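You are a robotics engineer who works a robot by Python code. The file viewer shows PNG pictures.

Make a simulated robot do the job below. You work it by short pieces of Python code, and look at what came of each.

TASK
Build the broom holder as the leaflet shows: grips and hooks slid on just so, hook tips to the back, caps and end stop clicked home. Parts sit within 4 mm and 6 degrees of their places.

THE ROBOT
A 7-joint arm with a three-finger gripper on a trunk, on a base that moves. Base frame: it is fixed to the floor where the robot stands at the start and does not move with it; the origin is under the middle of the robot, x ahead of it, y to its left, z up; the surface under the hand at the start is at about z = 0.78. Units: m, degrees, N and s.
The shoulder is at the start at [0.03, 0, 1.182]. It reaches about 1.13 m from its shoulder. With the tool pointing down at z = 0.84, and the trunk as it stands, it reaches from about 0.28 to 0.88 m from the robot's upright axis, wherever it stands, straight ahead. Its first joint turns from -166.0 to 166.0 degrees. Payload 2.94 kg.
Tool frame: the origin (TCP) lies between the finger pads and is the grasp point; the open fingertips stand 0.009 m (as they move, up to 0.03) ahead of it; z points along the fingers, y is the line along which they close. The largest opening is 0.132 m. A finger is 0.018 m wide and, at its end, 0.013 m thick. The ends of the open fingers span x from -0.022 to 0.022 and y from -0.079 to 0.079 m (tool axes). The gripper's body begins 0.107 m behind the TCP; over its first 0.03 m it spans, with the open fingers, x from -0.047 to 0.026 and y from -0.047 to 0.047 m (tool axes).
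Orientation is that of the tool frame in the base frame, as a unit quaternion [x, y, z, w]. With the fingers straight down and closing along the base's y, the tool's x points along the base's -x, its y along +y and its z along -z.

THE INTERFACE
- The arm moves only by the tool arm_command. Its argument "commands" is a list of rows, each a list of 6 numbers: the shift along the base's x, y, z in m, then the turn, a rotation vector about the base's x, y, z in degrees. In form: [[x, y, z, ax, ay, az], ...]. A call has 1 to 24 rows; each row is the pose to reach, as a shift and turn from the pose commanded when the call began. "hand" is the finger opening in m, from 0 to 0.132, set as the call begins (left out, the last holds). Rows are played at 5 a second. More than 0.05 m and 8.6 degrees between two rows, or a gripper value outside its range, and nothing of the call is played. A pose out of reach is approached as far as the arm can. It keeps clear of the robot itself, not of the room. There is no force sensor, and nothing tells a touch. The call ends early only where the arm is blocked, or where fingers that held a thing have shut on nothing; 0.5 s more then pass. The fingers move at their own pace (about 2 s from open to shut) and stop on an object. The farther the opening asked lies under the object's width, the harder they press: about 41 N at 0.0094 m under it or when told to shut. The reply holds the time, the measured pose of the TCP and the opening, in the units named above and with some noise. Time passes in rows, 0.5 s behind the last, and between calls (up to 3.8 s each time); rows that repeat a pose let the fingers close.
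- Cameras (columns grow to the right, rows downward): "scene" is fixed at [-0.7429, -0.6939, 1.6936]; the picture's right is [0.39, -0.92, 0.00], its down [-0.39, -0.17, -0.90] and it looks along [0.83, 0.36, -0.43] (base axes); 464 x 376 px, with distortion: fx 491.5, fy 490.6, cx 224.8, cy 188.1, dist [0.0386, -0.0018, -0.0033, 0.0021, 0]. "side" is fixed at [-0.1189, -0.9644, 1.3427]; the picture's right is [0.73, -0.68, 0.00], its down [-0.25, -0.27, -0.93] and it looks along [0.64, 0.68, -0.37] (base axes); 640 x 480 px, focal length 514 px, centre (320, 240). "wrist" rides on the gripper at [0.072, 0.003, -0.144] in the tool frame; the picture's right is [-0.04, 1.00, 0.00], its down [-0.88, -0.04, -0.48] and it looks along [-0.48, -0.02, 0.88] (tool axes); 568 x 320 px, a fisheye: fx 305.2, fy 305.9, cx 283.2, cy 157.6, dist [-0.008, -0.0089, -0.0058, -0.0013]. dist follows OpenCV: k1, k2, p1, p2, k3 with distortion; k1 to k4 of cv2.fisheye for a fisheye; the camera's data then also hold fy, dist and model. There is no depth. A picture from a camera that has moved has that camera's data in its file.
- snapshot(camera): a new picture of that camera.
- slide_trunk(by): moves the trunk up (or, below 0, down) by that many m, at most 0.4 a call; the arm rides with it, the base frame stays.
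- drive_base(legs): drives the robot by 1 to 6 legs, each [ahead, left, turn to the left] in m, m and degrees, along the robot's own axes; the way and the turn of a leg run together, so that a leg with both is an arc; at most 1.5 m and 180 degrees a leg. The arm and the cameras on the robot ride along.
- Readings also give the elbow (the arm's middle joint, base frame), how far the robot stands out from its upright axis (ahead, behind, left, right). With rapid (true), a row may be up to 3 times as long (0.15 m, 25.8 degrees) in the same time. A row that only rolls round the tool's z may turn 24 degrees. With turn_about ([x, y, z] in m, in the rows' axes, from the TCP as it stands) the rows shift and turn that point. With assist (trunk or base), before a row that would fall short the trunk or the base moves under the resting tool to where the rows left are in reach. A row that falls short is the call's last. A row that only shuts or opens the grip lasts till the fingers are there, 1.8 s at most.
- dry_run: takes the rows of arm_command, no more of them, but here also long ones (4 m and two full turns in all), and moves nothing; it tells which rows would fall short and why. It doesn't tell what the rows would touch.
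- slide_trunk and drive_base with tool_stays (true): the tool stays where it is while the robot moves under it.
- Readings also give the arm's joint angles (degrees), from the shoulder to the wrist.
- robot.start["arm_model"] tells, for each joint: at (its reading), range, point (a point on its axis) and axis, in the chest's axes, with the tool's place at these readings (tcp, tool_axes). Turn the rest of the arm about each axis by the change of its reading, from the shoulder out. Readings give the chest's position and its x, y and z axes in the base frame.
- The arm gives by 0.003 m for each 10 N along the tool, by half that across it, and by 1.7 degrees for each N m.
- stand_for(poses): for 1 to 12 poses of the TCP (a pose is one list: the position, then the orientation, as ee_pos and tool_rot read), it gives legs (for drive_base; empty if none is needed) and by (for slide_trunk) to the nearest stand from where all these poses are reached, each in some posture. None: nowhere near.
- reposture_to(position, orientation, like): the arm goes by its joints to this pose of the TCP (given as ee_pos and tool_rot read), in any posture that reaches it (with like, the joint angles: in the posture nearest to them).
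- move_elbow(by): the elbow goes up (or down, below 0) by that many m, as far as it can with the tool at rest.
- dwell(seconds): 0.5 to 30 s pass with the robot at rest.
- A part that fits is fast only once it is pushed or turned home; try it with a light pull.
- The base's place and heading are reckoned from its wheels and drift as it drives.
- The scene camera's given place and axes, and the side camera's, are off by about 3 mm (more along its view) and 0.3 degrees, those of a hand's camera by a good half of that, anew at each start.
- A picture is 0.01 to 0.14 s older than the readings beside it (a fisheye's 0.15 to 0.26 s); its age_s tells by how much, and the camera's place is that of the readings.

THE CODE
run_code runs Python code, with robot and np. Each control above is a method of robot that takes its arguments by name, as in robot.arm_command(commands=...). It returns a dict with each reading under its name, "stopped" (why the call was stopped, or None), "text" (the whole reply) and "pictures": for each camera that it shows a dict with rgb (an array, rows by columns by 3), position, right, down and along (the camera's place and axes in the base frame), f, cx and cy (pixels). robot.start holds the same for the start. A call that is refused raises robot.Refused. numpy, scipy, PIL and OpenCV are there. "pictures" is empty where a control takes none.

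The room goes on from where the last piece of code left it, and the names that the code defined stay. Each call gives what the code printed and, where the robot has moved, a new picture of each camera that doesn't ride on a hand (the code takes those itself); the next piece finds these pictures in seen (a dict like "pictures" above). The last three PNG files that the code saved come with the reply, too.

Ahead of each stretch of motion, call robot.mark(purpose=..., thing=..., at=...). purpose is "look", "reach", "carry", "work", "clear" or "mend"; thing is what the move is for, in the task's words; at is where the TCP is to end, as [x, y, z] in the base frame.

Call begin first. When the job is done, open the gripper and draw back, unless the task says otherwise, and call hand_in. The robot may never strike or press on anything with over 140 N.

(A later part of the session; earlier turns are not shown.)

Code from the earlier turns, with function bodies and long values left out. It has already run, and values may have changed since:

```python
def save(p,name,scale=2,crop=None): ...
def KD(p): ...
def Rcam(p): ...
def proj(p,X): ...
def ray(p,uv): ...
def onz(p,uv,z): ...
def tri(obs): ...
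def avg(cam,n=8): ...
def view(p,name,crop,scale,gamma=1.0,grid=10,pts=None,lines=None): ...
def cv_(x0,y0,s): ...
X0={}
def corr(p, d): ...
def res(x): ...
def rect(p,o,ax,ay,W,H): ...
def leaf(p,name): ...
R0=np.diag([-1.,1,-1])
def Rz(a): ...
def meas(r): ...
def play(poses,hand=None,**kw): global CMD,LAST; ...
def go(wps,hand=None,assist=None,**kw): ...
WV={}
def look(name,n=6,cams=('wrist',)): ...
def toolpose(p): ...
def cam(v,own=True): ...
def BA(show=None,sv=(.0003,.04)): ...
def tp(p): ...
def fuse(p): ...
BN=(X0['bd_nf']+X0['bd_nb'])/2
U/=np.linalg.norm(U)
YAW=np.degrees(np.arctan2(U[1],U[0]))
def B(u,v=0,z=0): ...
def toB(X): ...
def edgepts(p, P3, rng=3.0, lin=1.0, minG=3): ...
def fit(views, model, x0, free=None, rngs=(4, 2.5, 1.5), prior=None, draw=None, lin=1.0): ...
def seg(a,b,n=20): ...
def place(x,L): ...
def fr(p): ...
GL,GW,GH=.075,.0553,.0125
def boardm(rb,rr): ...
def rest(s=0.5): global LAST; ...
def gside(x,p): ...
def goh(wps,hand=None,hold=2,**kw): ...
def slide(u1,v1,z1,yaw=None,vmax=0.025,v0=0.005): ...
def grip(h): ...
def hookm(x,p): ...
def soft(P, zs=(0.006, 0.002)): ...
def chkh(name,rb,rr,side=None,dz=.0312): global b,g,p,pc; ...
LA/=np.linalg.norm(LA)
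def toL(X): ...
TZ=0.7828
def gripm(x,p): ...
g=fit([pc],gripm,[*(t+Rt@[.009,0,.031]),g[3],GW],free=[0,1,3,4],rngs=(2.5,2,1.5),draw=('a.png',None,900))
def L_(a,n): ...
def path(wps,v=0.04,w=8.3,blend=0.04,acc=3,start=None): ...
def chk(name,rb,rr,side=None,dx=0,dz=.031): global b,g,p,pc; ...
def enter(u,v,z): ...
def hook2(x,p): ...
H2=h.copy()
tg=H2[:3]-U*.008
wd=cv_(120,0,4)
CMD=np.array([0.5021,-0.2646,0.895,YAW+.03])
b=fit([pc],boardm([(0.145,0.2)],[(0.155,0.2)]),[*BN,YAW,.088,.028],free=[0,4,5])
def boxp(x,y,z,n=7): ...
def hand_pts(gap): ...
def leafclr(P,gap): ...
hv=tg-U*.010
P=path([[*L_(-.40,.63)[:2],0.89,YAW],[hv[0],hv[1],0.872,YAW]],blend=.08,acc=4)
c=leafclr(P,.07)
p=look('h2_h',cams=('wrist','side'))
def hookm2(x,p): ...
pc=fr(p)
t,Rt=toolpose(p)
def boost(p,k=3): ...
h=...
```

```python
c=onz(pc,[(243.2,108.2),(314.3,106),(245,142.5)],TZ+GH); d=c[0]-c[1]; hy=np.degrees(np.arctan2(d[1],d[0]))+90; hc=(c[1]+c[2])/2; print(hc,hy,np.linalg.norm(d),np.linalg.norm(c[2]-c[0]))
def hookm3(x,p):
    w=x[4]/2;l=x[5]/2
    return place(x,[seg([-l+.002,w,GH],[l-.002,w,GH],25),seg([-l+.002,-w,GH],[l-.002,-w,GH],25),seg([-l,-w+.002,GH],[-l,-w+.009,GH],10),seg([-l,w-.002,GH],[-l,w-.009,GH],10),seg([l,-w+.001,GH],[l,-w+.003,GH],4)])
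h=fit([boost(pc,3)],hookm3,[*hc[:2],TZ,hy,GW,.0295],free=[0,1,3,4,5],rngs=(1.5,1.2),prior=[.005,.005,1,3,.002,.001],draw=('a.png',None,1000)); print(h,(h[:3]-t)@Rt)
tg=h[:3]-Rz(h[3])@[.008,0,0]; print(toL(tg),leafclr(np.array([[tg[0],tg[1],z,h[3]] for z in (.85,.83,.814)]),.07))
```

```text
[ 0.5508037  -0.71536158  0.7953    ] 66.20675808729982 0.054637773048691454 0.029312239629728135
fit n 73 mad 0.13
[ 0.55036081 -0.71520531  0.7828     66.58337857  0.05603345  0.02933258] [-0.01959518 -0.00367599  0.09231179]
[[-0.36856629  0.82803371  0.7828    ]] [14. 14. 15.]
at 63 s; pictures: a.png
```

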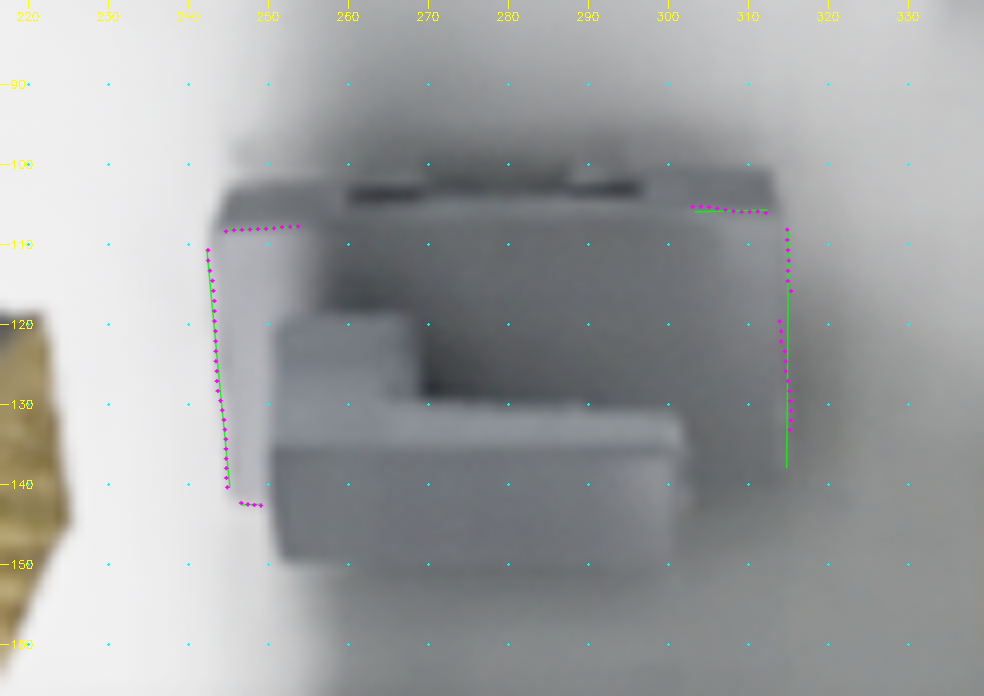

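```python
q=tg+[.0006,.0004,0]
robot.mark(purpose='reach',thing='second hook',at=[q[0],q[1],0.814])
go([[*(q-U*.003)[:2],0.84,h[3]+.05],[q[0],q[1],0.8137,h[3]+.05]],v=.024)
grip(0.046); rest()
p=look('h2_g',cams=('wrist','side')); tp(p); fuse(p); pc=fr(p); t,Rt=toolpose(p)
view(boost(pc,3),'w.png',(170,50,400,230),5,gamma=.8)
h=fit([boost(pc,3)],hookm3,[*(t+Rt@[-.008,0,.031]),h[3],GW,.0295],free=[0,1,3,4,5],rngs=(2,1.5,1.2),prior=[.005,.005,1,3,.002,.001],draw=('a.png',None,800)); print(h,(h[:3]-t)@Rt)
```

```text
t 65.3 cmd [ 0.5478 -0.7221  0.8137 66.6334] err mm [ 1.2  1.3 -1. ] yaw -0.21 tilt [-0.06  0.1 ] gap 0.0702 J [50.7, 67.5, 13.4, 39.6, 0.1, 59.2, -117.3] stop None
t 66.7 cmd [ 0.5478 -0.7221  0.8137 66.6334] err mm [1.6 0.6 0.3] yaw -0.21 tilt [-0.06  0.1 ] gap 0.0556 J [50.7, 67.8, 13.2, 39.3, 0.1, 59.5, -117.3] stop None
rest t 67.2 err mm [1.6 0.6 0.3] yaw -0.21 tilt [-0.06  0.1 ] gap 0.0556 J [50.7, 67.8, 13.2, 39.3, 0.1, 59.5, -117.3]
cam in tool [  73.81    2.99 -143.78] [[-0.0404, 0.9992, -0.001], [-0.8781, -0.036, -0.477], [-0.4767, -0.0184, 0.8789]]
TCP(cam) [ 0.5487 -0.7229  0.8139] -cmd [ 0.9 -0.8  0.2] -ee [-0.7 -1.4 -0.1] yaw 66.54 tilt [-0.02  0.18]
fit n 73 mad 0.11
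[ 0.55151564 -0.71581329  0.78307032 66.28692401  0.0557172   0.02948823] [-0.00706149 -0.00014981  0.03099785]
at 67 s; pictures: scene, side, w.png, a.png
```

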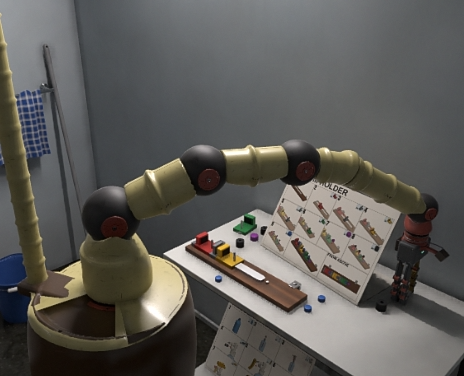

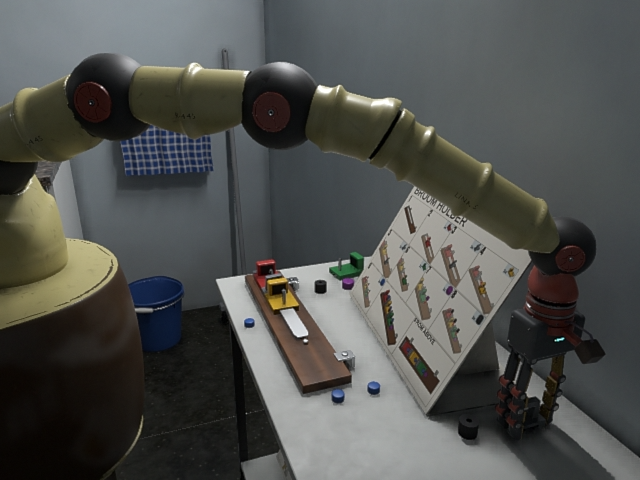

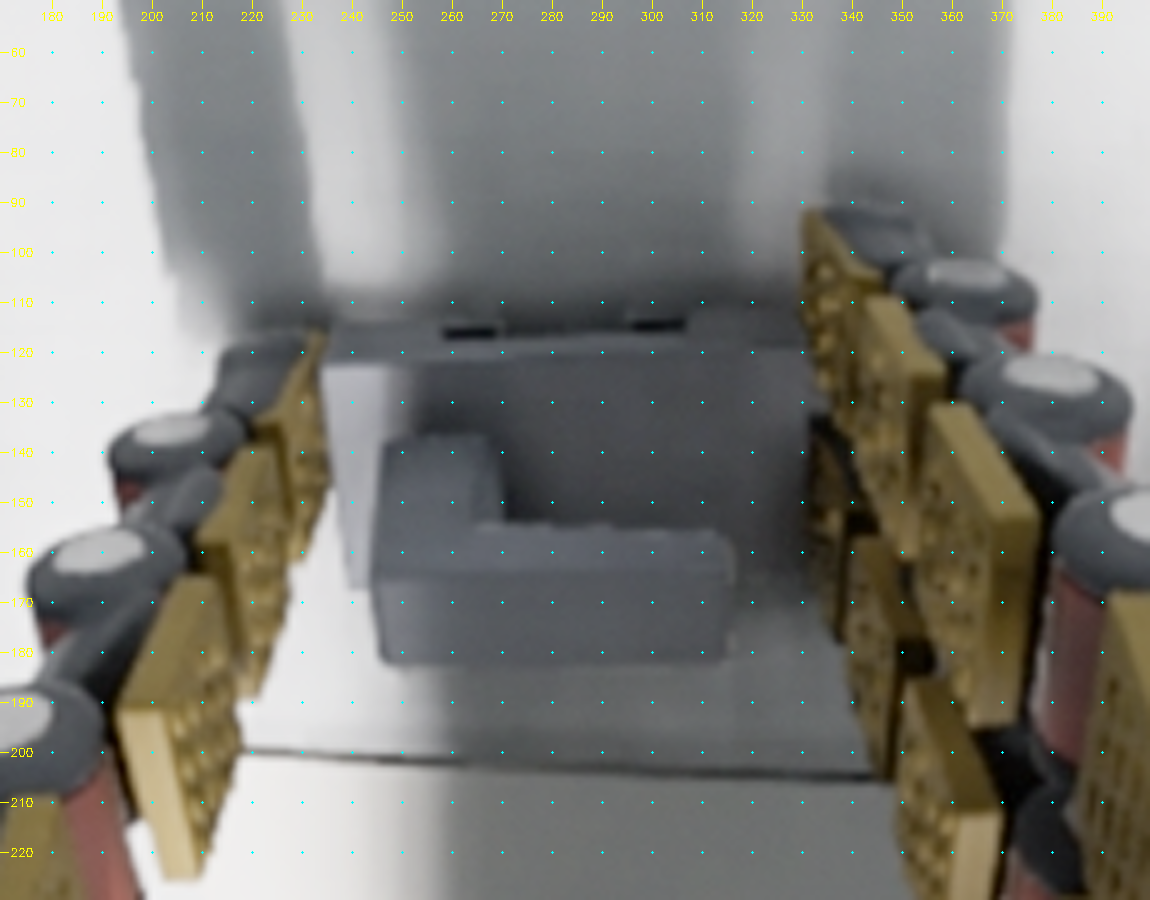

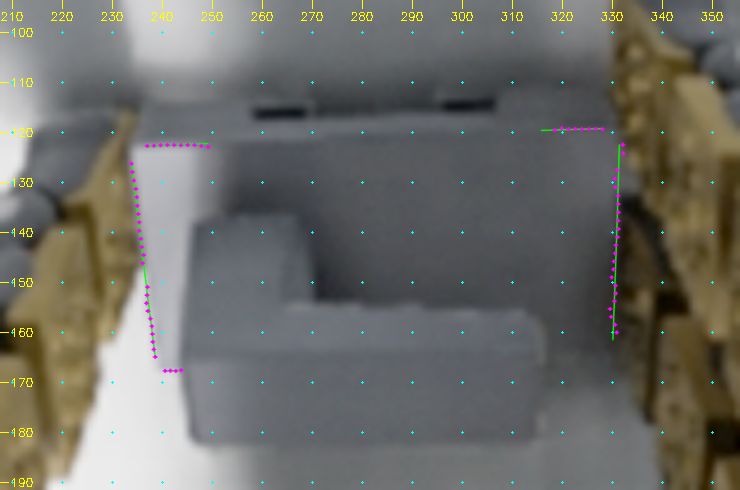

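```python
e=B(0.1165,0.0005); Y2=YAW-180+.2
robot.mark(purpose='carry',thing='second hook',at=[e[0],e[1],0.83])
l=CMD[:3]-U*.02
P=soft(path([[l[0],l[1],0.875,CMD[3]-3],[*L_(-.39,.61)[:2],0.875,-25],[e[0],e[1],0.868,Y2],[e[0],e[1],0.8303,Y2]],blend=[.025,.09,.025],w=12,v=.045)); c=leafclr(P,.056); print(len(P),c,P[-6:].round(4))
assert c.min()>=13 and len(P)<=24
play(P,rapid=True); rest()
def chkh2(name,rb,rr,side=None,dz=.031):
    global p,pc,g,b
    p=look(name,cams=('wrist','side')); tp(p); fuse(p)
    pc=fr(p); t,Rt=toolpose(p); c=t+Rt@[-.007,0,dz]
    g=fit([pc],hookm3,[*c,Y2,GW,.0295],free=[0,1,3],rngs=(2,1.5),draw=('a.png',None,800))
    b=fit([pc],boardm(rb,rr),[*BN,YAW,.088,.028],free=[0,3,4,5] if rr else [0,3,4],draw=('b.png',(150,0,420,320),3))
    gu=toB(g[:3])[0]
    print('hook',(gu*1000).round(1),(g[3]+180).round(2),'tcp',(toB(t)*1000).round(1),'board v',(toB(b[:3]+Rz(b[3])@[gu[0],0,0])[0,1]*1000).round(1),b[3].round(2),(b[4:]*1000).round(2))
    if side: view(WV[name+'_side'],'si.png',side,10,gamma=.7)
chkh2('h2_s',[(0.005,0.035),(0.145,0.185)],[(0.15,0.185)],(265,295,355,385))
```

```text
22 [ 16.  20.  26.  31.  35.  38.  39.  46.  55.  64.  71.  77.  81.  83.
  86.  90.  96. 103. 100.  99.  98.  98.] [[   0.4226   -0.377     0.8689 -101.0945]
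 [   0.4334   -0.3406    0.8607 -111.7868]
 [   0.4344   -0.3372    0.8406 -112.7765]
 [   0.4344   -0.3372    0.8363 -112.7765]
 [   0.4344   -0.3372    0.8323 -112.7765]
 [   0.4344   -0.3372    0.8303 -112.7765]]
t 72.0 cmd [   0.4344   -0.3372    0.8303 -112.7765] err mm [2.1 1.8 2.8] yaw 0.19 tilt [-0.03  0.25] gap 0.0556 J [31.5, 17.1, 42.9, 98.3, 0.6, 21.6, 80.5] stop None
rest t 72.5 err mm [1.7 1.9 2.8] yaw 0.19 tilt [-0.03  0.25] gap 0.0556 J [31.5, 17.0, 43.0, 98.4, 0.5, 21.5, 80.6]
cam in tool [  72.34    2.74 -144.23] [[-0.043, 0.9991, 0.0015], [-0.8781, -0.0371, -0.477], [-0.4765, -0.0218, 0.8789]]
TCP(cam) [ 0.4355 -0.3349  0.8334] -cmd [1.2 2.3 3.1] -ee [-0.6  0.4  0.3] yaw -112.62 tilt [-0.2   0.24]
fit n 71 mad 0.3
fit n 200 mad 0.11
hook [111.2   0.8   2.3] 67.3 tcp [[117.8   0.9  33.4]] board v 0.6 66.98 [89.34 28.36]
at 73 s; pictures: scene, side, a.png, b.png, si.png
```

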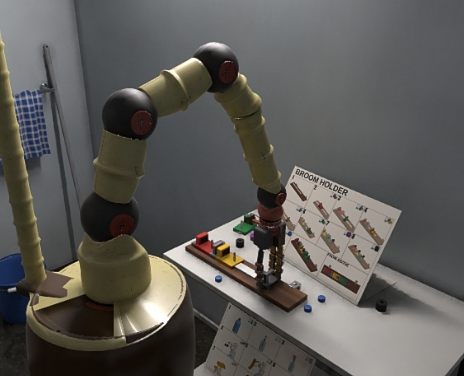

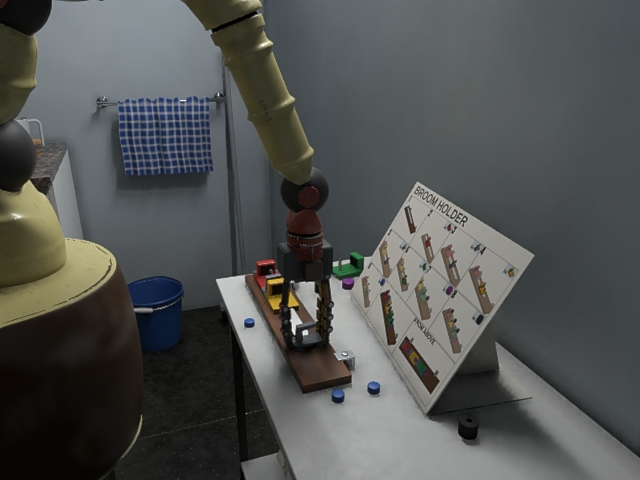

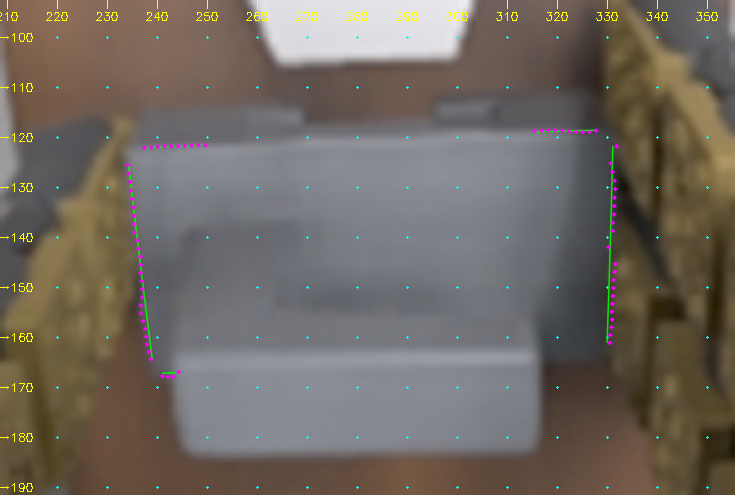

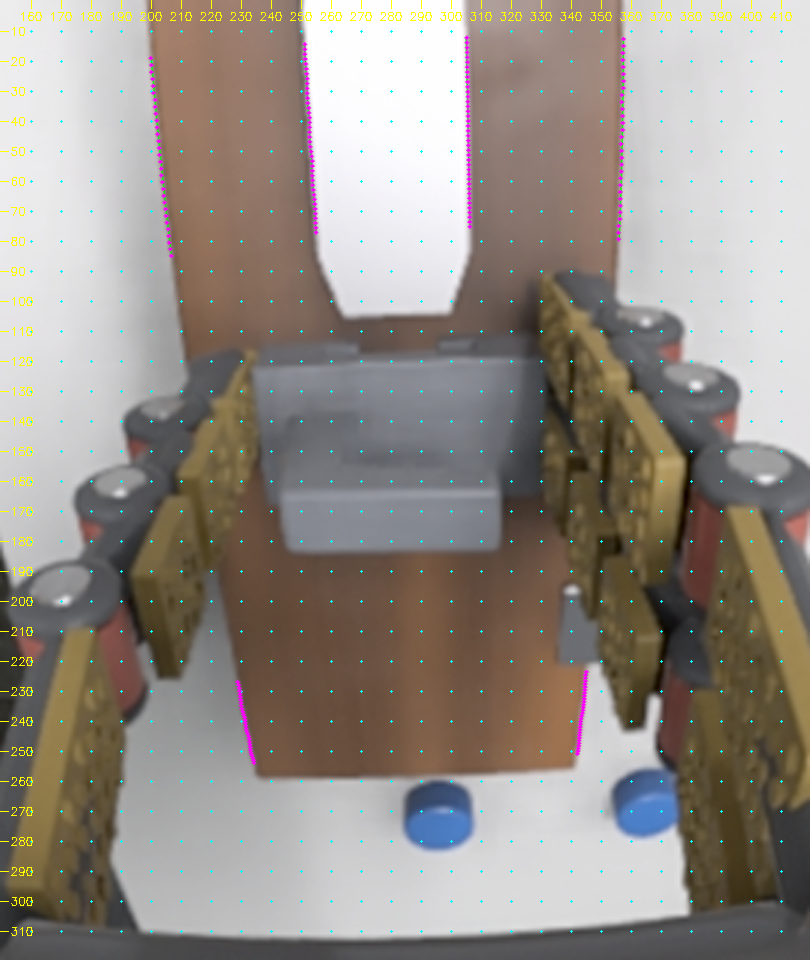

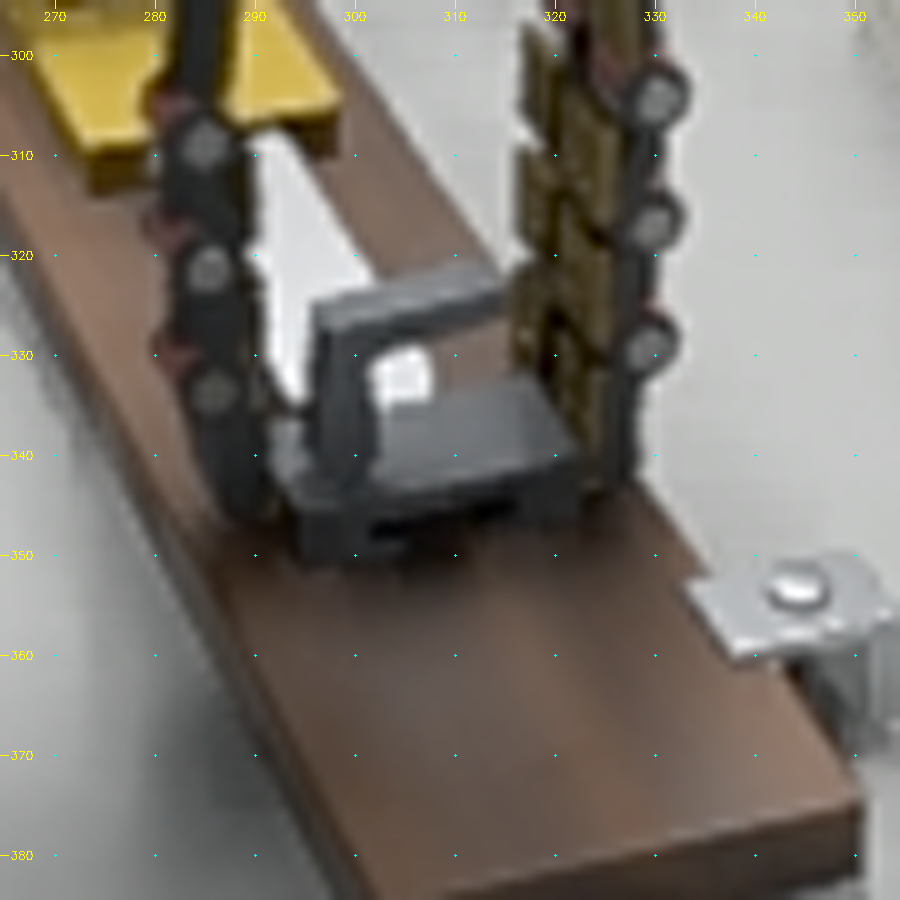

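```python
f=B(0.236); robot.mark(purpose='work',thing='second hook, slid along the rail',at=[f[0],f[1],0.831])
if enter(0.131,0.0004,0.8305):
    slide(0.2175,0.0012,0.8312,yaw=Y2-.2); rest()
    chkh2('h2_m',[(0.09,0.125)],[(0.147,0.17)],None)
    view(pc,'w.png',(220,60,370,140),9,gamma=.8)
```

```text
t 73.4 cmd [   0.4399   -0.3238    0.8305 -112.7765] err mm [0.6 1.4 2. ] yaw 0.19 tilt [-0.16  0.03] gap 0.0556 J [29.8, 16.8, 43.1, 98.7, 0.2, 21.4, 82.7] stop None
lag -0.0015092166662465933
t 75.5 cmd [   0.4744   -0.2445    0.8312 -112.9765] err mm [1.3 3.2 2.1] yaw -0.02 tilt [-0.06  0.1 ] gap 0.0556 J [19.2, 16.6, 43.1, 99.0, 0.4, 21.2, 93.6] stop None
rest t 76.0 err mm [1.1 3.1 2.1] yaw -0.18 tilt [0.03 0.16] gap 0.0556 J [19.2, 16.5, 43.1, 99.0, 0.6, 21.2, 93.3]
cam in tool [  71.46    4.33 -143.21] [[-0.0405, 0.9992, -0.0002], [-0.8789, -0.0357, -0.4756], [-0.4752, -0.0191, 0.8796]]
TCP(cam) [ 0.4765 -0.2424  0.8325] -cmd [2.1 2.1 1.3] -ee [ 1.  -1.  -0.8] yaw -113.05 tilt [-0.01  0.18]
fit n 73 mad 0.28
fit n 140 mad 0.1
hook [212.5   1.5   2.5] 66.69 tcp [[219.1   1.6  33.5]] board v 0.8 67.0 [89.19 28.28]
at 76 s; pictures: scene, side, a.png, b.png, w.png
```

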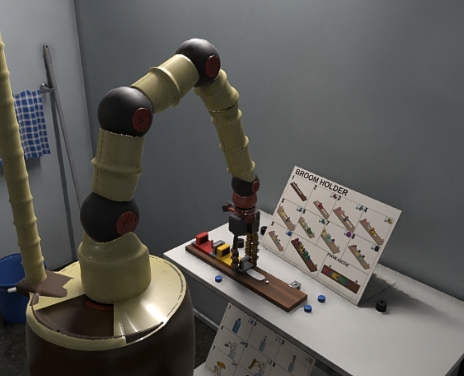

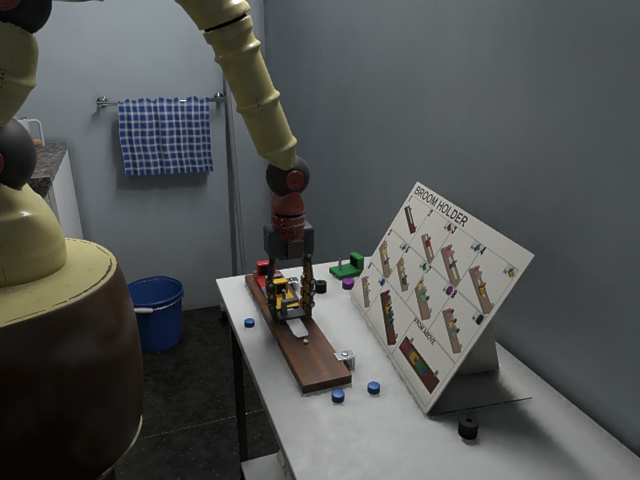

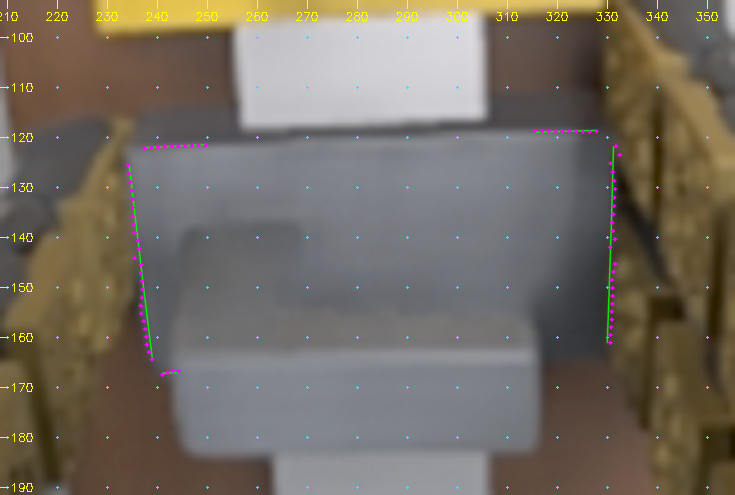

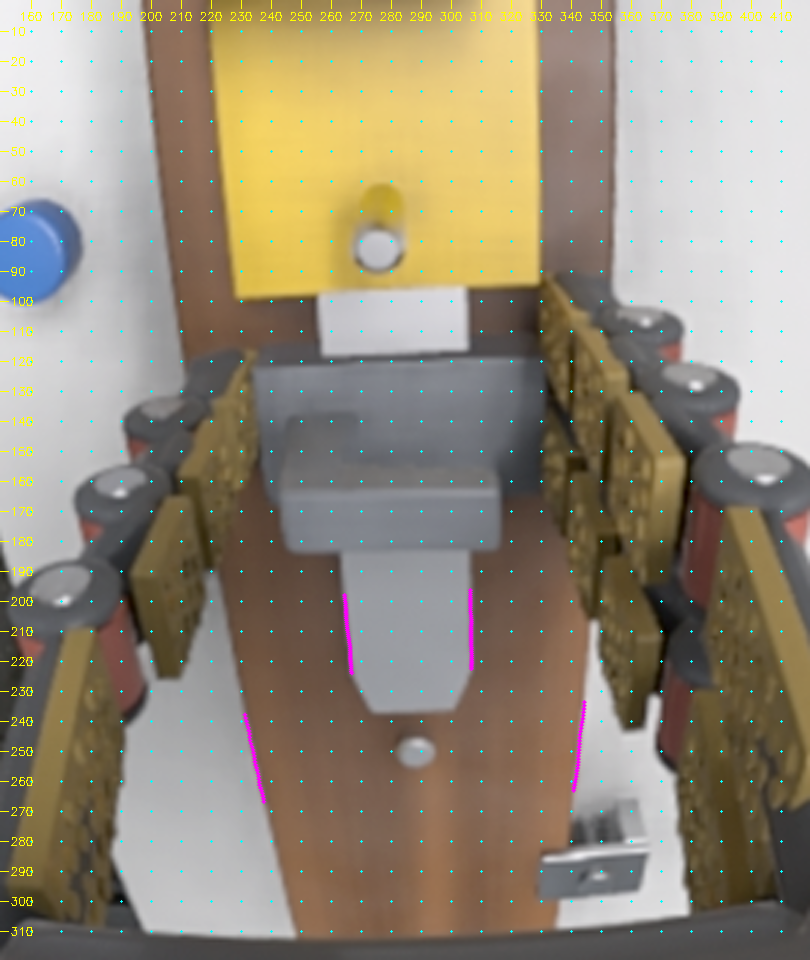

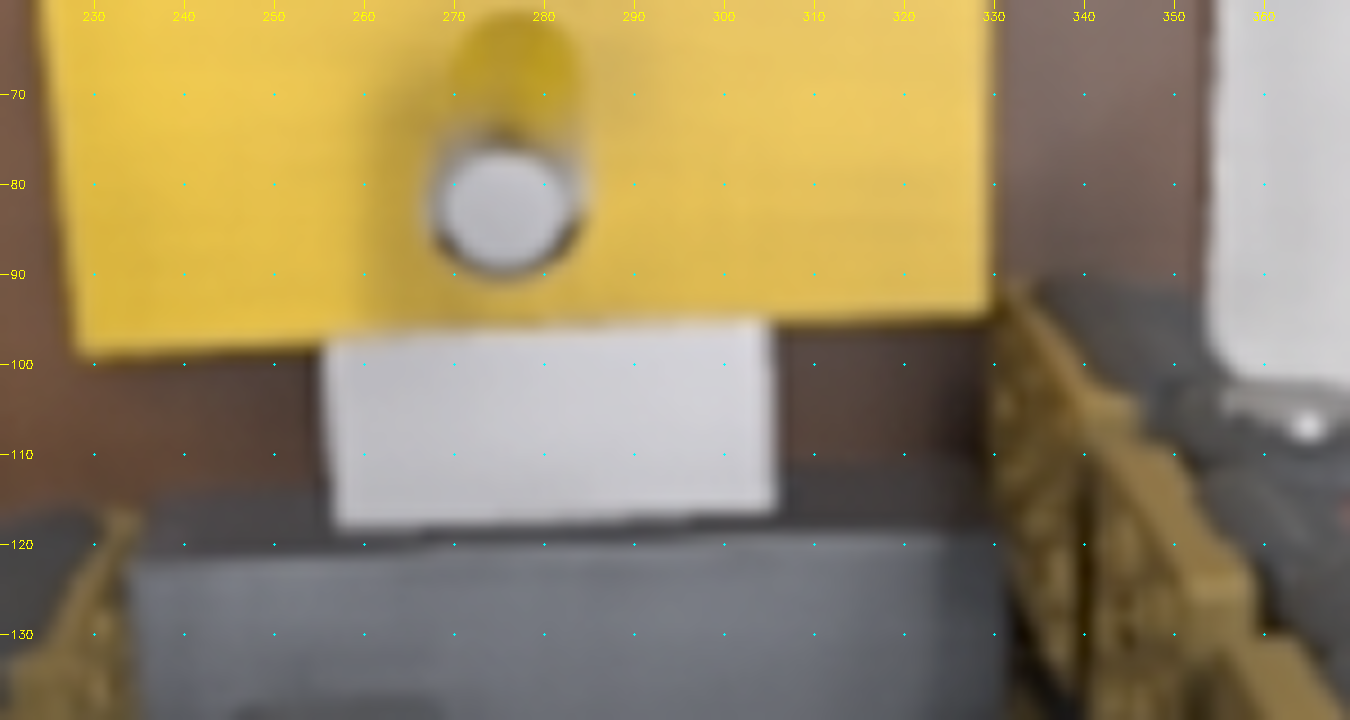

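```python
print(toB(onz(pc,[(228.2,99),(329.7,94.7),(234,122.2),(329,118.6)],t[2]*0+toolpose(p)[0][2]-.0185))*1000)
go([*B(0.2328,0.0012)[:2],0.8312,CMD[3]],v=.006,acc=2); rest()
chkh2('h2_f',[(0.10,0.135)],[(0.147,0.18)],None)
```

```text
[[241.39007237 -27.80774258  15.0263861 ]
 [241.16845353  28.19233176  15.0263861 ]
 [227.39565203 -26.03319412  15.0263861 ]
 [227.05053126  27.94410999  15.0263861 ]]
t 77.0 cmd [   0.4804   -0.2304    0.8312 -112.9765] err mm [-0.   0.7  0.8] yaw 0.13 tilt [-0.25 -0.03] gap 0.0556 J [17.4, 16.7, 43.1, 98.9, -0.2, 21.4, 95.7] stop None
rest t 77.5 err mm [-0.   0.7  0.8] yaw 0.13 tilt [-0.25 -0.03] gap 0.0556 J [17.3, 16.6, 43.1, 98.9, -0.2, 21.4, 95.6]
cam in tool [  72.49    3.82 -144.38] [[-0.0421, 0.9991, -0.0011], [-0.8786, -0.0375, -0.4761], [-0.4757, -0.019, 0.8794]]
TCP(cam) [ 0.4813 -0.2296  0.8324] -cmd [0.9 0.7 1.2] -ee [0.9 0.1 0.4] yaw -112.82 tilt [-0.26 -0.06]
fit n 63 mad 0.33
fit n 140 mad 0.09
hook [227.6   1.4   2.1] 67.34 tcp [[233.2   1.4  33.1]] board v 1.3 66.91 [89.05 28.09]
at 78 s; pictures: scene, side, a.png, b.png
```

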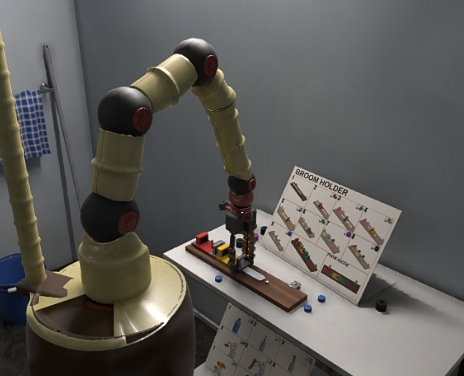

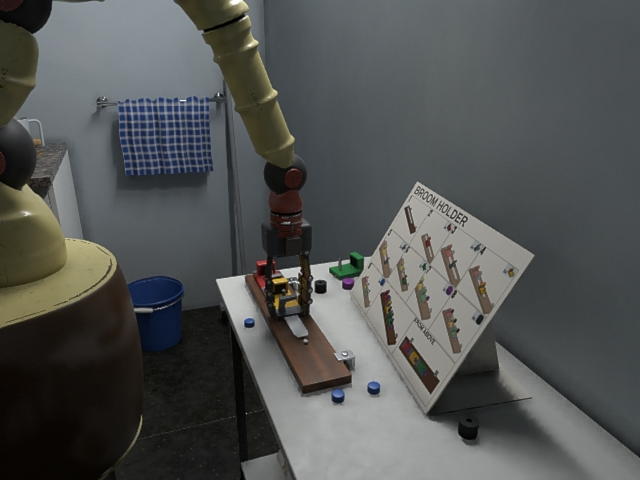

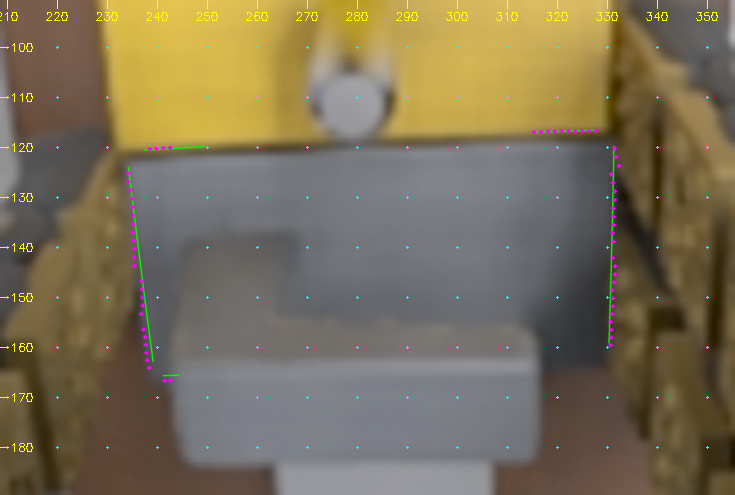

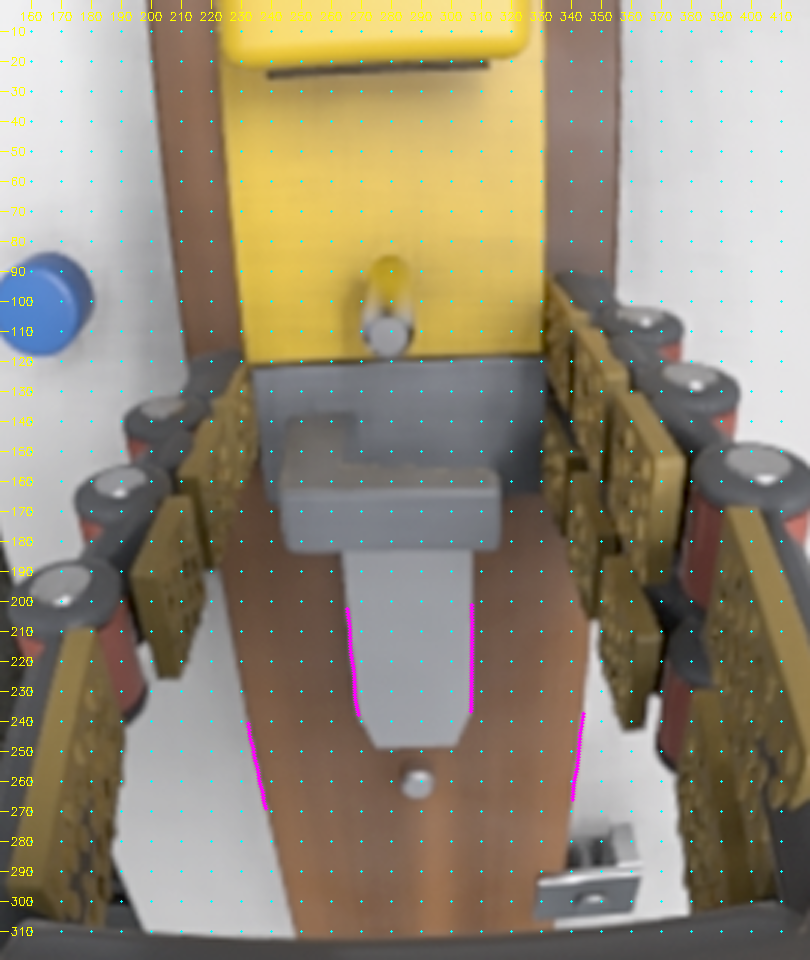

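```python
robot.mark(purpose='clear',thing='second hook',at=[CMD[0],CMD[1],0.89])
grip(0.070)
gc=np.mean([X0[k] for k in ['g_c1','g_c2','g_c3','g_c4']],0)
robot.mark(purpose='reach',thing='green grip',at=[gc[0],gc[1],0.814])
P=path([[CMD[0],CMD[1],0.90,CMD[3]+3],[gc[0],gc[1],0.875,-14.7]],blend=.025); c=leafclr(P,.07); print(len(P),c); assert c.min()>20
play(P); rest()
p=look('g_h',cams=('wrist','side')); tp(p); fuse(p); pc=fr(p); t,Rt=toolpose(p)
g=fit([pc],gripm,[*gc[:2],TZ,-14.7,GW],free=[0,1,3,4],rngs=(3,2,1.5),draw=('a.png',None,900)); print(g,(g[:3]-t)@Rt,t-CMD[:3])
view(p,'w.png',(0,0,568,320),2.5,grid=20);
```

```text
t 78.5 cmd [   0.4804   -0.2304    0.8312 -112.9765] err mm [1.1 1.  1.1] yaw 0.71 tilt [-0.22 -0.29] gap 0.0694 J [17.1, 16.8, 43.1, 98.7, -1.1, 21.2, 96.3] stop None
16 [103. 106. 114. 115. 100.  86.  73.  67.  67.  69.  65.  49.  40.  41.
  52.  60.]
t 82.9 cmd [  0.7425  -0.1472   0.875  -14.7   ] err mm [1.5 2.2 1.4] yaw -0.0 tilt [-0.34  0.04] gap 0.0703 J [4.6, 42.6, 25.2, 63.8, 0.0, 48.4, 10.0] stop None
rest t 83.4 err mm [1.8 2.1 1.6] yaw -0.0 tilt [-0.34  0.04] gap 0.0703 J [4.7, 42.7, 25.1, 63.8, 0.0, 48.4, 10.1]
cam in tool [  71.99    3.45 -142.98] [[-0.0419, 0.9991, 0.0014], [-0.8792, -0.0361, -0.475], [-0.4746, -0.0211, 0.88]]
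TCP(cam) [ 0.7442 -0.1449  0.8755] -cmd [1.8 2.3 0.5] -ee [-0.1  0.2 -1.1] yaw -14.67 tilt [-0.42 -0.08]
fit n 104 mad 0.11
[  0.74308373  -0.146986     0.7828     -14.833456     0.05593251] [-0.00034979 -0.00077842  0.09302338] [0.00111677 0.00112541 0.0008217 ]
at 83 s; pictures: scene, side, a.png, w.png
```

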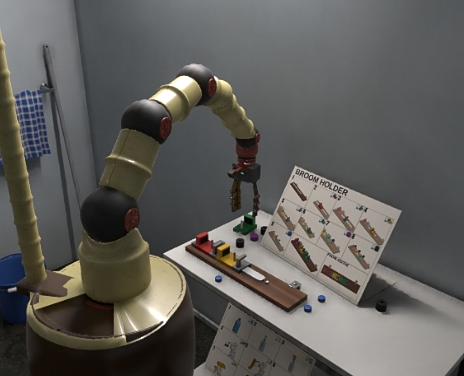

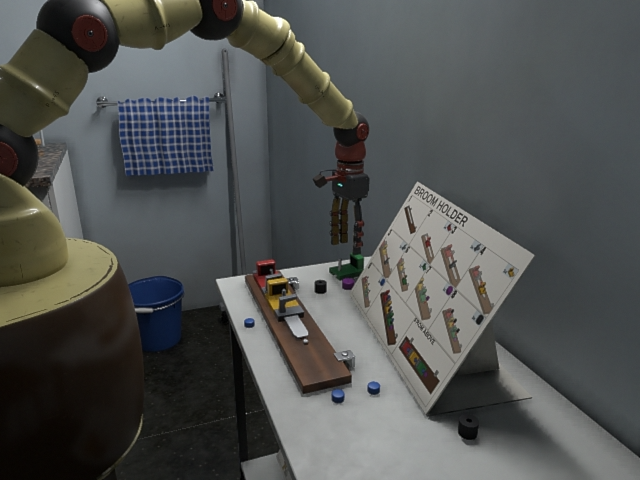

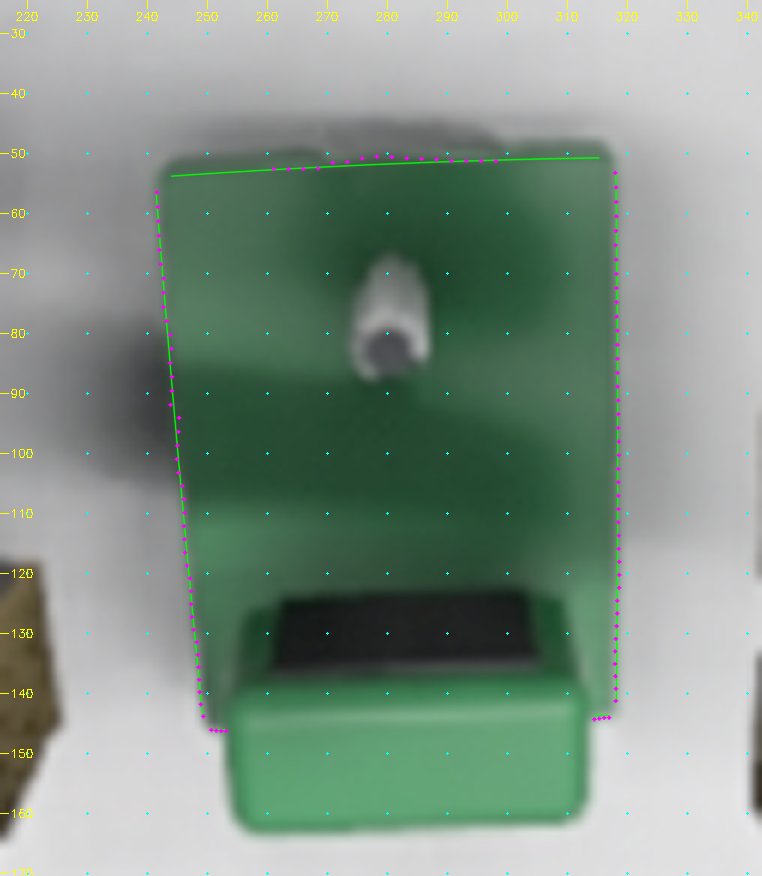

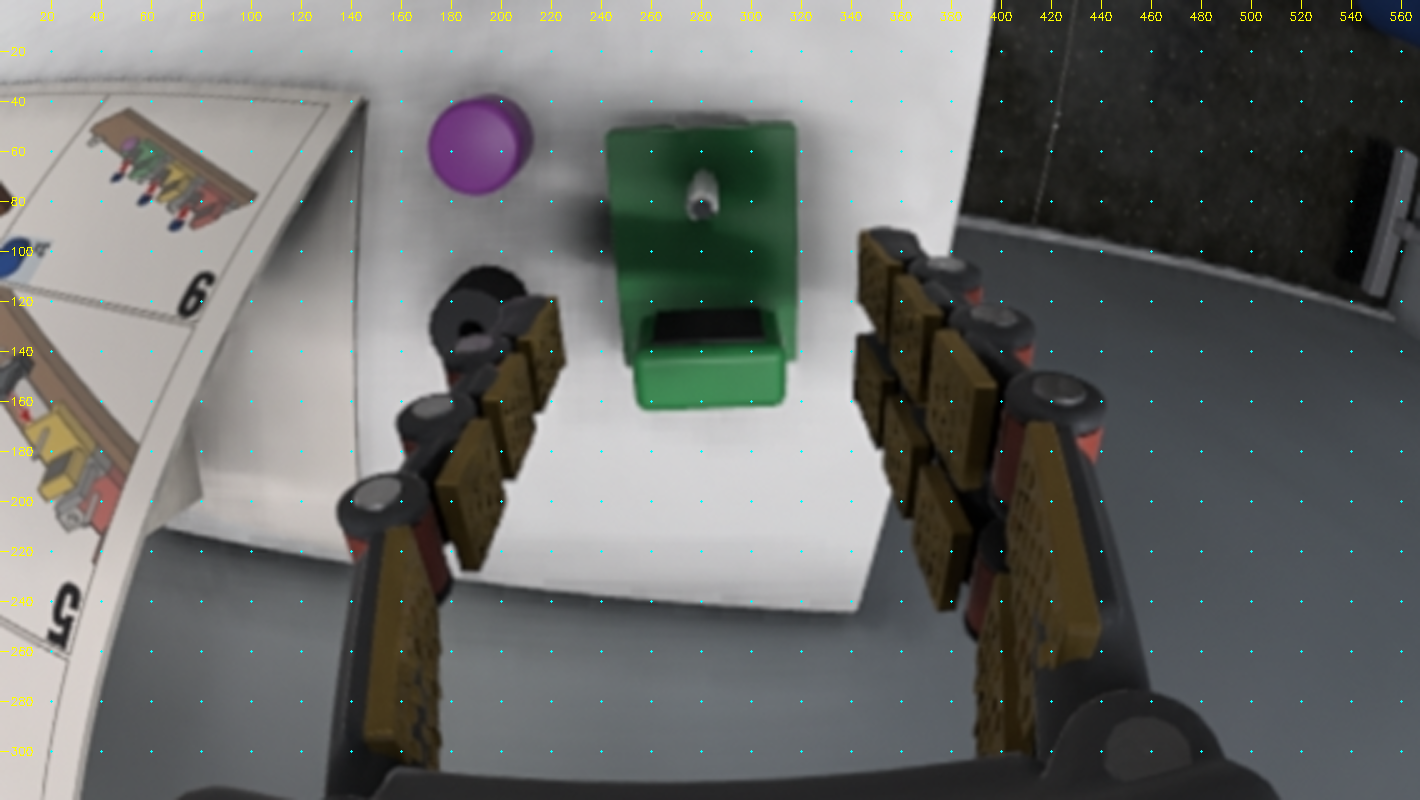

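```python
OFF=np.array([0.0009,0.0009,0.0008])
q=g[:3]-[.0011,.0011,0]
go([q[0],q[1],0.8138,g[3]],v=.026)
r=grip(0.046); assert 0.053<r['finger_gap']<0.0575
e=B(0.0865,0.0003)
robot.mark(purpose='carry',thing='green grip',at=[e[0],e[1],0.83])
P=soft(path([[CMD[0],CMD[1],0.885,CMD[3]+2],[*B(.36,.125)[:2],0.888,12],[*B(.15,.05)[:2],0.884,52],[e[0],e[1],0.868,YAW],[e[0],e[1],0.8305,YAW]],blend=[.025,.06,.05,.02])); c=leafclr(P,.056); print(len(P),c,np.c_[toB(P[:,:3]).round(3),P[:,3].round()]); assert c.min()>15
play(P); rest()
chk('g_s',[(0.014,0.036),(0.20,0.29)],[(0.18,0.205)],(265,285,365,385))
```

```text
t 84.9 cmd [  0.742   -0.1481   0.8138 -14.8335] err mm [ 0.3 -0.6  1.1] yaw 0.13 tilt [-0.36 -0.07] gap 0.0703 J [4.8, 47.6, 26.4, 61.7, 0.0, 44.3, 9.9] stop None
t 86.1 cmd [  0.742   -0.1481   0.8138 -14.8335] err mm [ 2.6 -0.7  1.1] yaw 0.13 tilt [-0.36 -0.07] gap 0.0555 J [4.8, 47.7, 26.3, 61.5, 0.0, 44.5, 9.9] stop None
17 [ 69.  70.  69.  57.  50.  45.  44.  51.  57.  63.  70.  78.  90. 101.
  97.  97.  96.] [[  0.411   0.21    0.024 -15.   ]
 [  0.411   0.21    0.043 -14.   ]
 [  0.41    0.209   0.071 -13.   ]
 [  0.397   0.187   0.087  -6.   ]
 [  0.38    0.159   0.088   2.   ]
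 [  0.357   0.134   0.088  10.   ]
 [  0.325   0.114   0.088  18.   ]
 [  0.289   0.099   0.088  26.   ]
 [  0.251   0.086   0.087  33.   ]
 [  0.214   0.073   0.086  40.   ]
 [  0.177   0.059   0.085  47.   ]
 [  0.142   0.042   0.082  54.   ]
 [  0.111   0.02    0.075  61.   ]
 [  0.088   0.001   0.06   67.   ]
 [  0.086   0.      0.038  67.   ]
 [  0.086   0.      0.034  67.   ]
 [  0.086   0.      0.032  67.   ]]
t 89.7 cmd [ 0.4225 -0.3647  0.8305 67.0235] err mm [ 1.4 -1.2  2.3] yaw 0.13 tilt [ 0.13 -0.19] gap 0.0555 J [35.2, 17.3, 42.9, 97.7, -0.3, 21.7, -102.1] stop None
rest t 90.2 err mm [ 1.4 -1.2  2.2] yaw 0.13 tilt [ 0.09 -0.35] gap 0.0555 J [35.2, 17.3, 42.9, 97.6, -0.5, 21.8, -101.8]
cam in tool [  72.7     2.87 -144.35] [[-0.0455, 0.999, -0.0013], [-0.8784, -0.0406, -0.4762], [-0.4757, -0.0205, 0.8793]]
TCP(cam) [ 0.424  -0.3666  0.8331] -cmd [ 1.5 -1.9  2.6] -ee [ 0.1 -0.7  0.4] yaw 66.98 tilt [ 0.1  -0.31]
fit n 109 mad 0.23
fit n 192 mad 0.11
grip [86.3  1.7  2.4] 67.13 55.24 tcp [[86.5  1.6 33.4]] board v 1.3 67.06 [88.89 28.36]
at 90 s; pictures: scene, side, b.png, si.png
```

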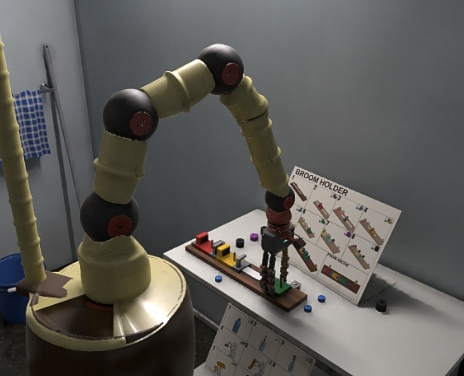

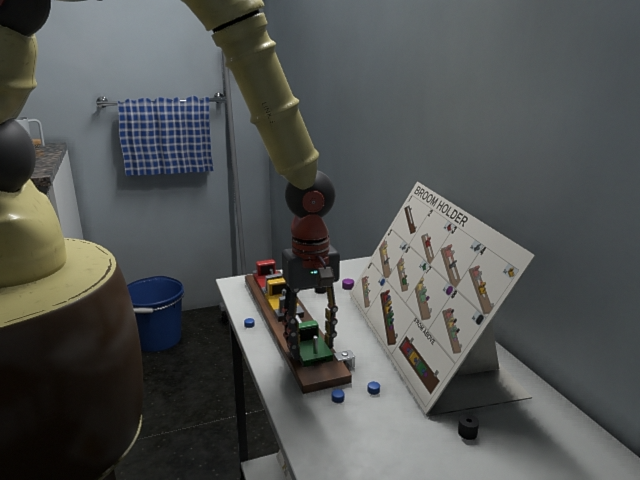

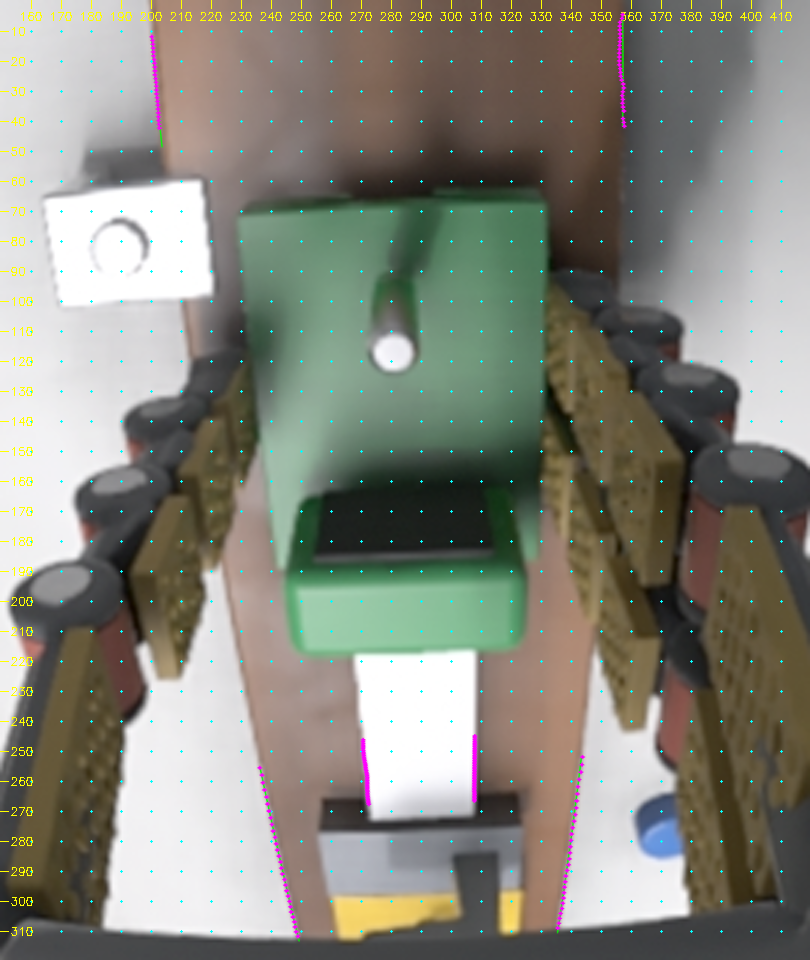

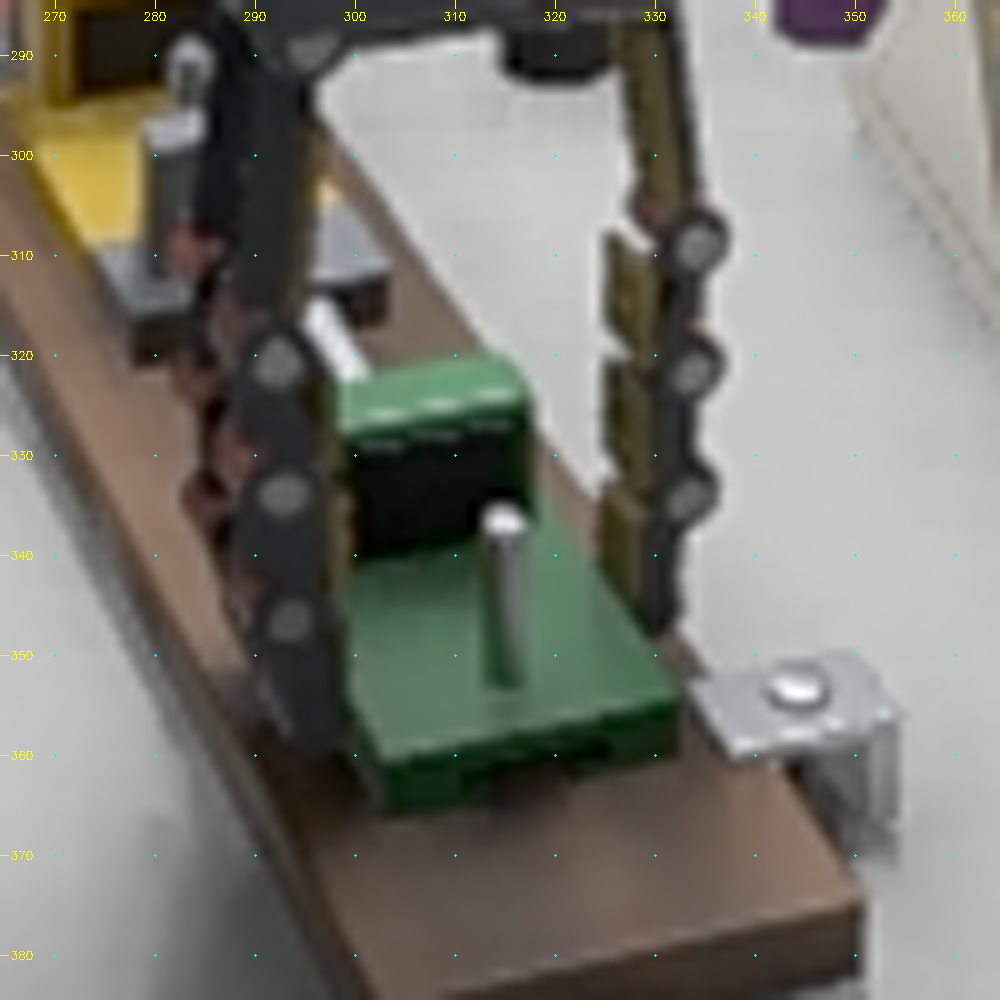

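```python
f=B(0.1775); robot.mark(purpose='work',thing='green grip, slid along the rail',at=[f[0],f[1],0.831])
if enter(0.103,-0.0001,0.8306):
    slide(0.1778,0.0000,0.8312); rest()
    chk('g_f',[(0.105,0.135)],[],(245,255,345,355))
    view(pc,'w.png',(220,0,340,130),8,gamma=1)
```

```text
t 91.2 cmd [ 0.4285 -0.3494  0.8306 67.0235] err mm [0.5 0.4 3.4] yaw 0.13 tilt [ 0.13 -0.19] gap 0.0555 J [33.1, 17.0, 43.0, 98.1, -0.3, 21.5, -99.9] stop None
lag -0.0005304610496865564
t 93.0 cmd [ 0.4578 -0.2806  0.8312 67.0235] err mm [-0.1 -3.2  2.8] yaw 0.13 tilt [-0.06 -0.32] gap 0.0555 J [24.3, 16.3, 43.4, 99.1, -1.1, 20.9, -90.4] stop None
rest t 93.5 err mm [-0.  -3.2  2.8] yaw 0.13 tilt [-0.06 -0.32] gap 0.0555 J [24.2, 16.3, 43.4, 99.1, -1.2, 20.9, -90.3]
cam in tool [  73.07    2.17 -143.9 ] [[-0.0431, 0.9991, 0.0005], [-0.8796, -0.0377, -0.4742], [-0.4737, -0.0209, 0.8804]]
TCP(cam) [ 0.4583 -0.2855  0.8338] -cmd [ 0.5 -4.9  2.6] -ee [ 0.5 -1.7 -0.2] yaw 67.12 tilt [-0.02 -0.45]
fit n 103 mad 0.21
fit n 54 mad 0.1
grip [176.    1.2   3.2] 67.08 55.21 tcp [[176.2   1.2  34.2]] board v 1.5 66.94 [88.43 28.  ]
at 94 s; pictures: scene, side, b.png, si.png, w.png
```

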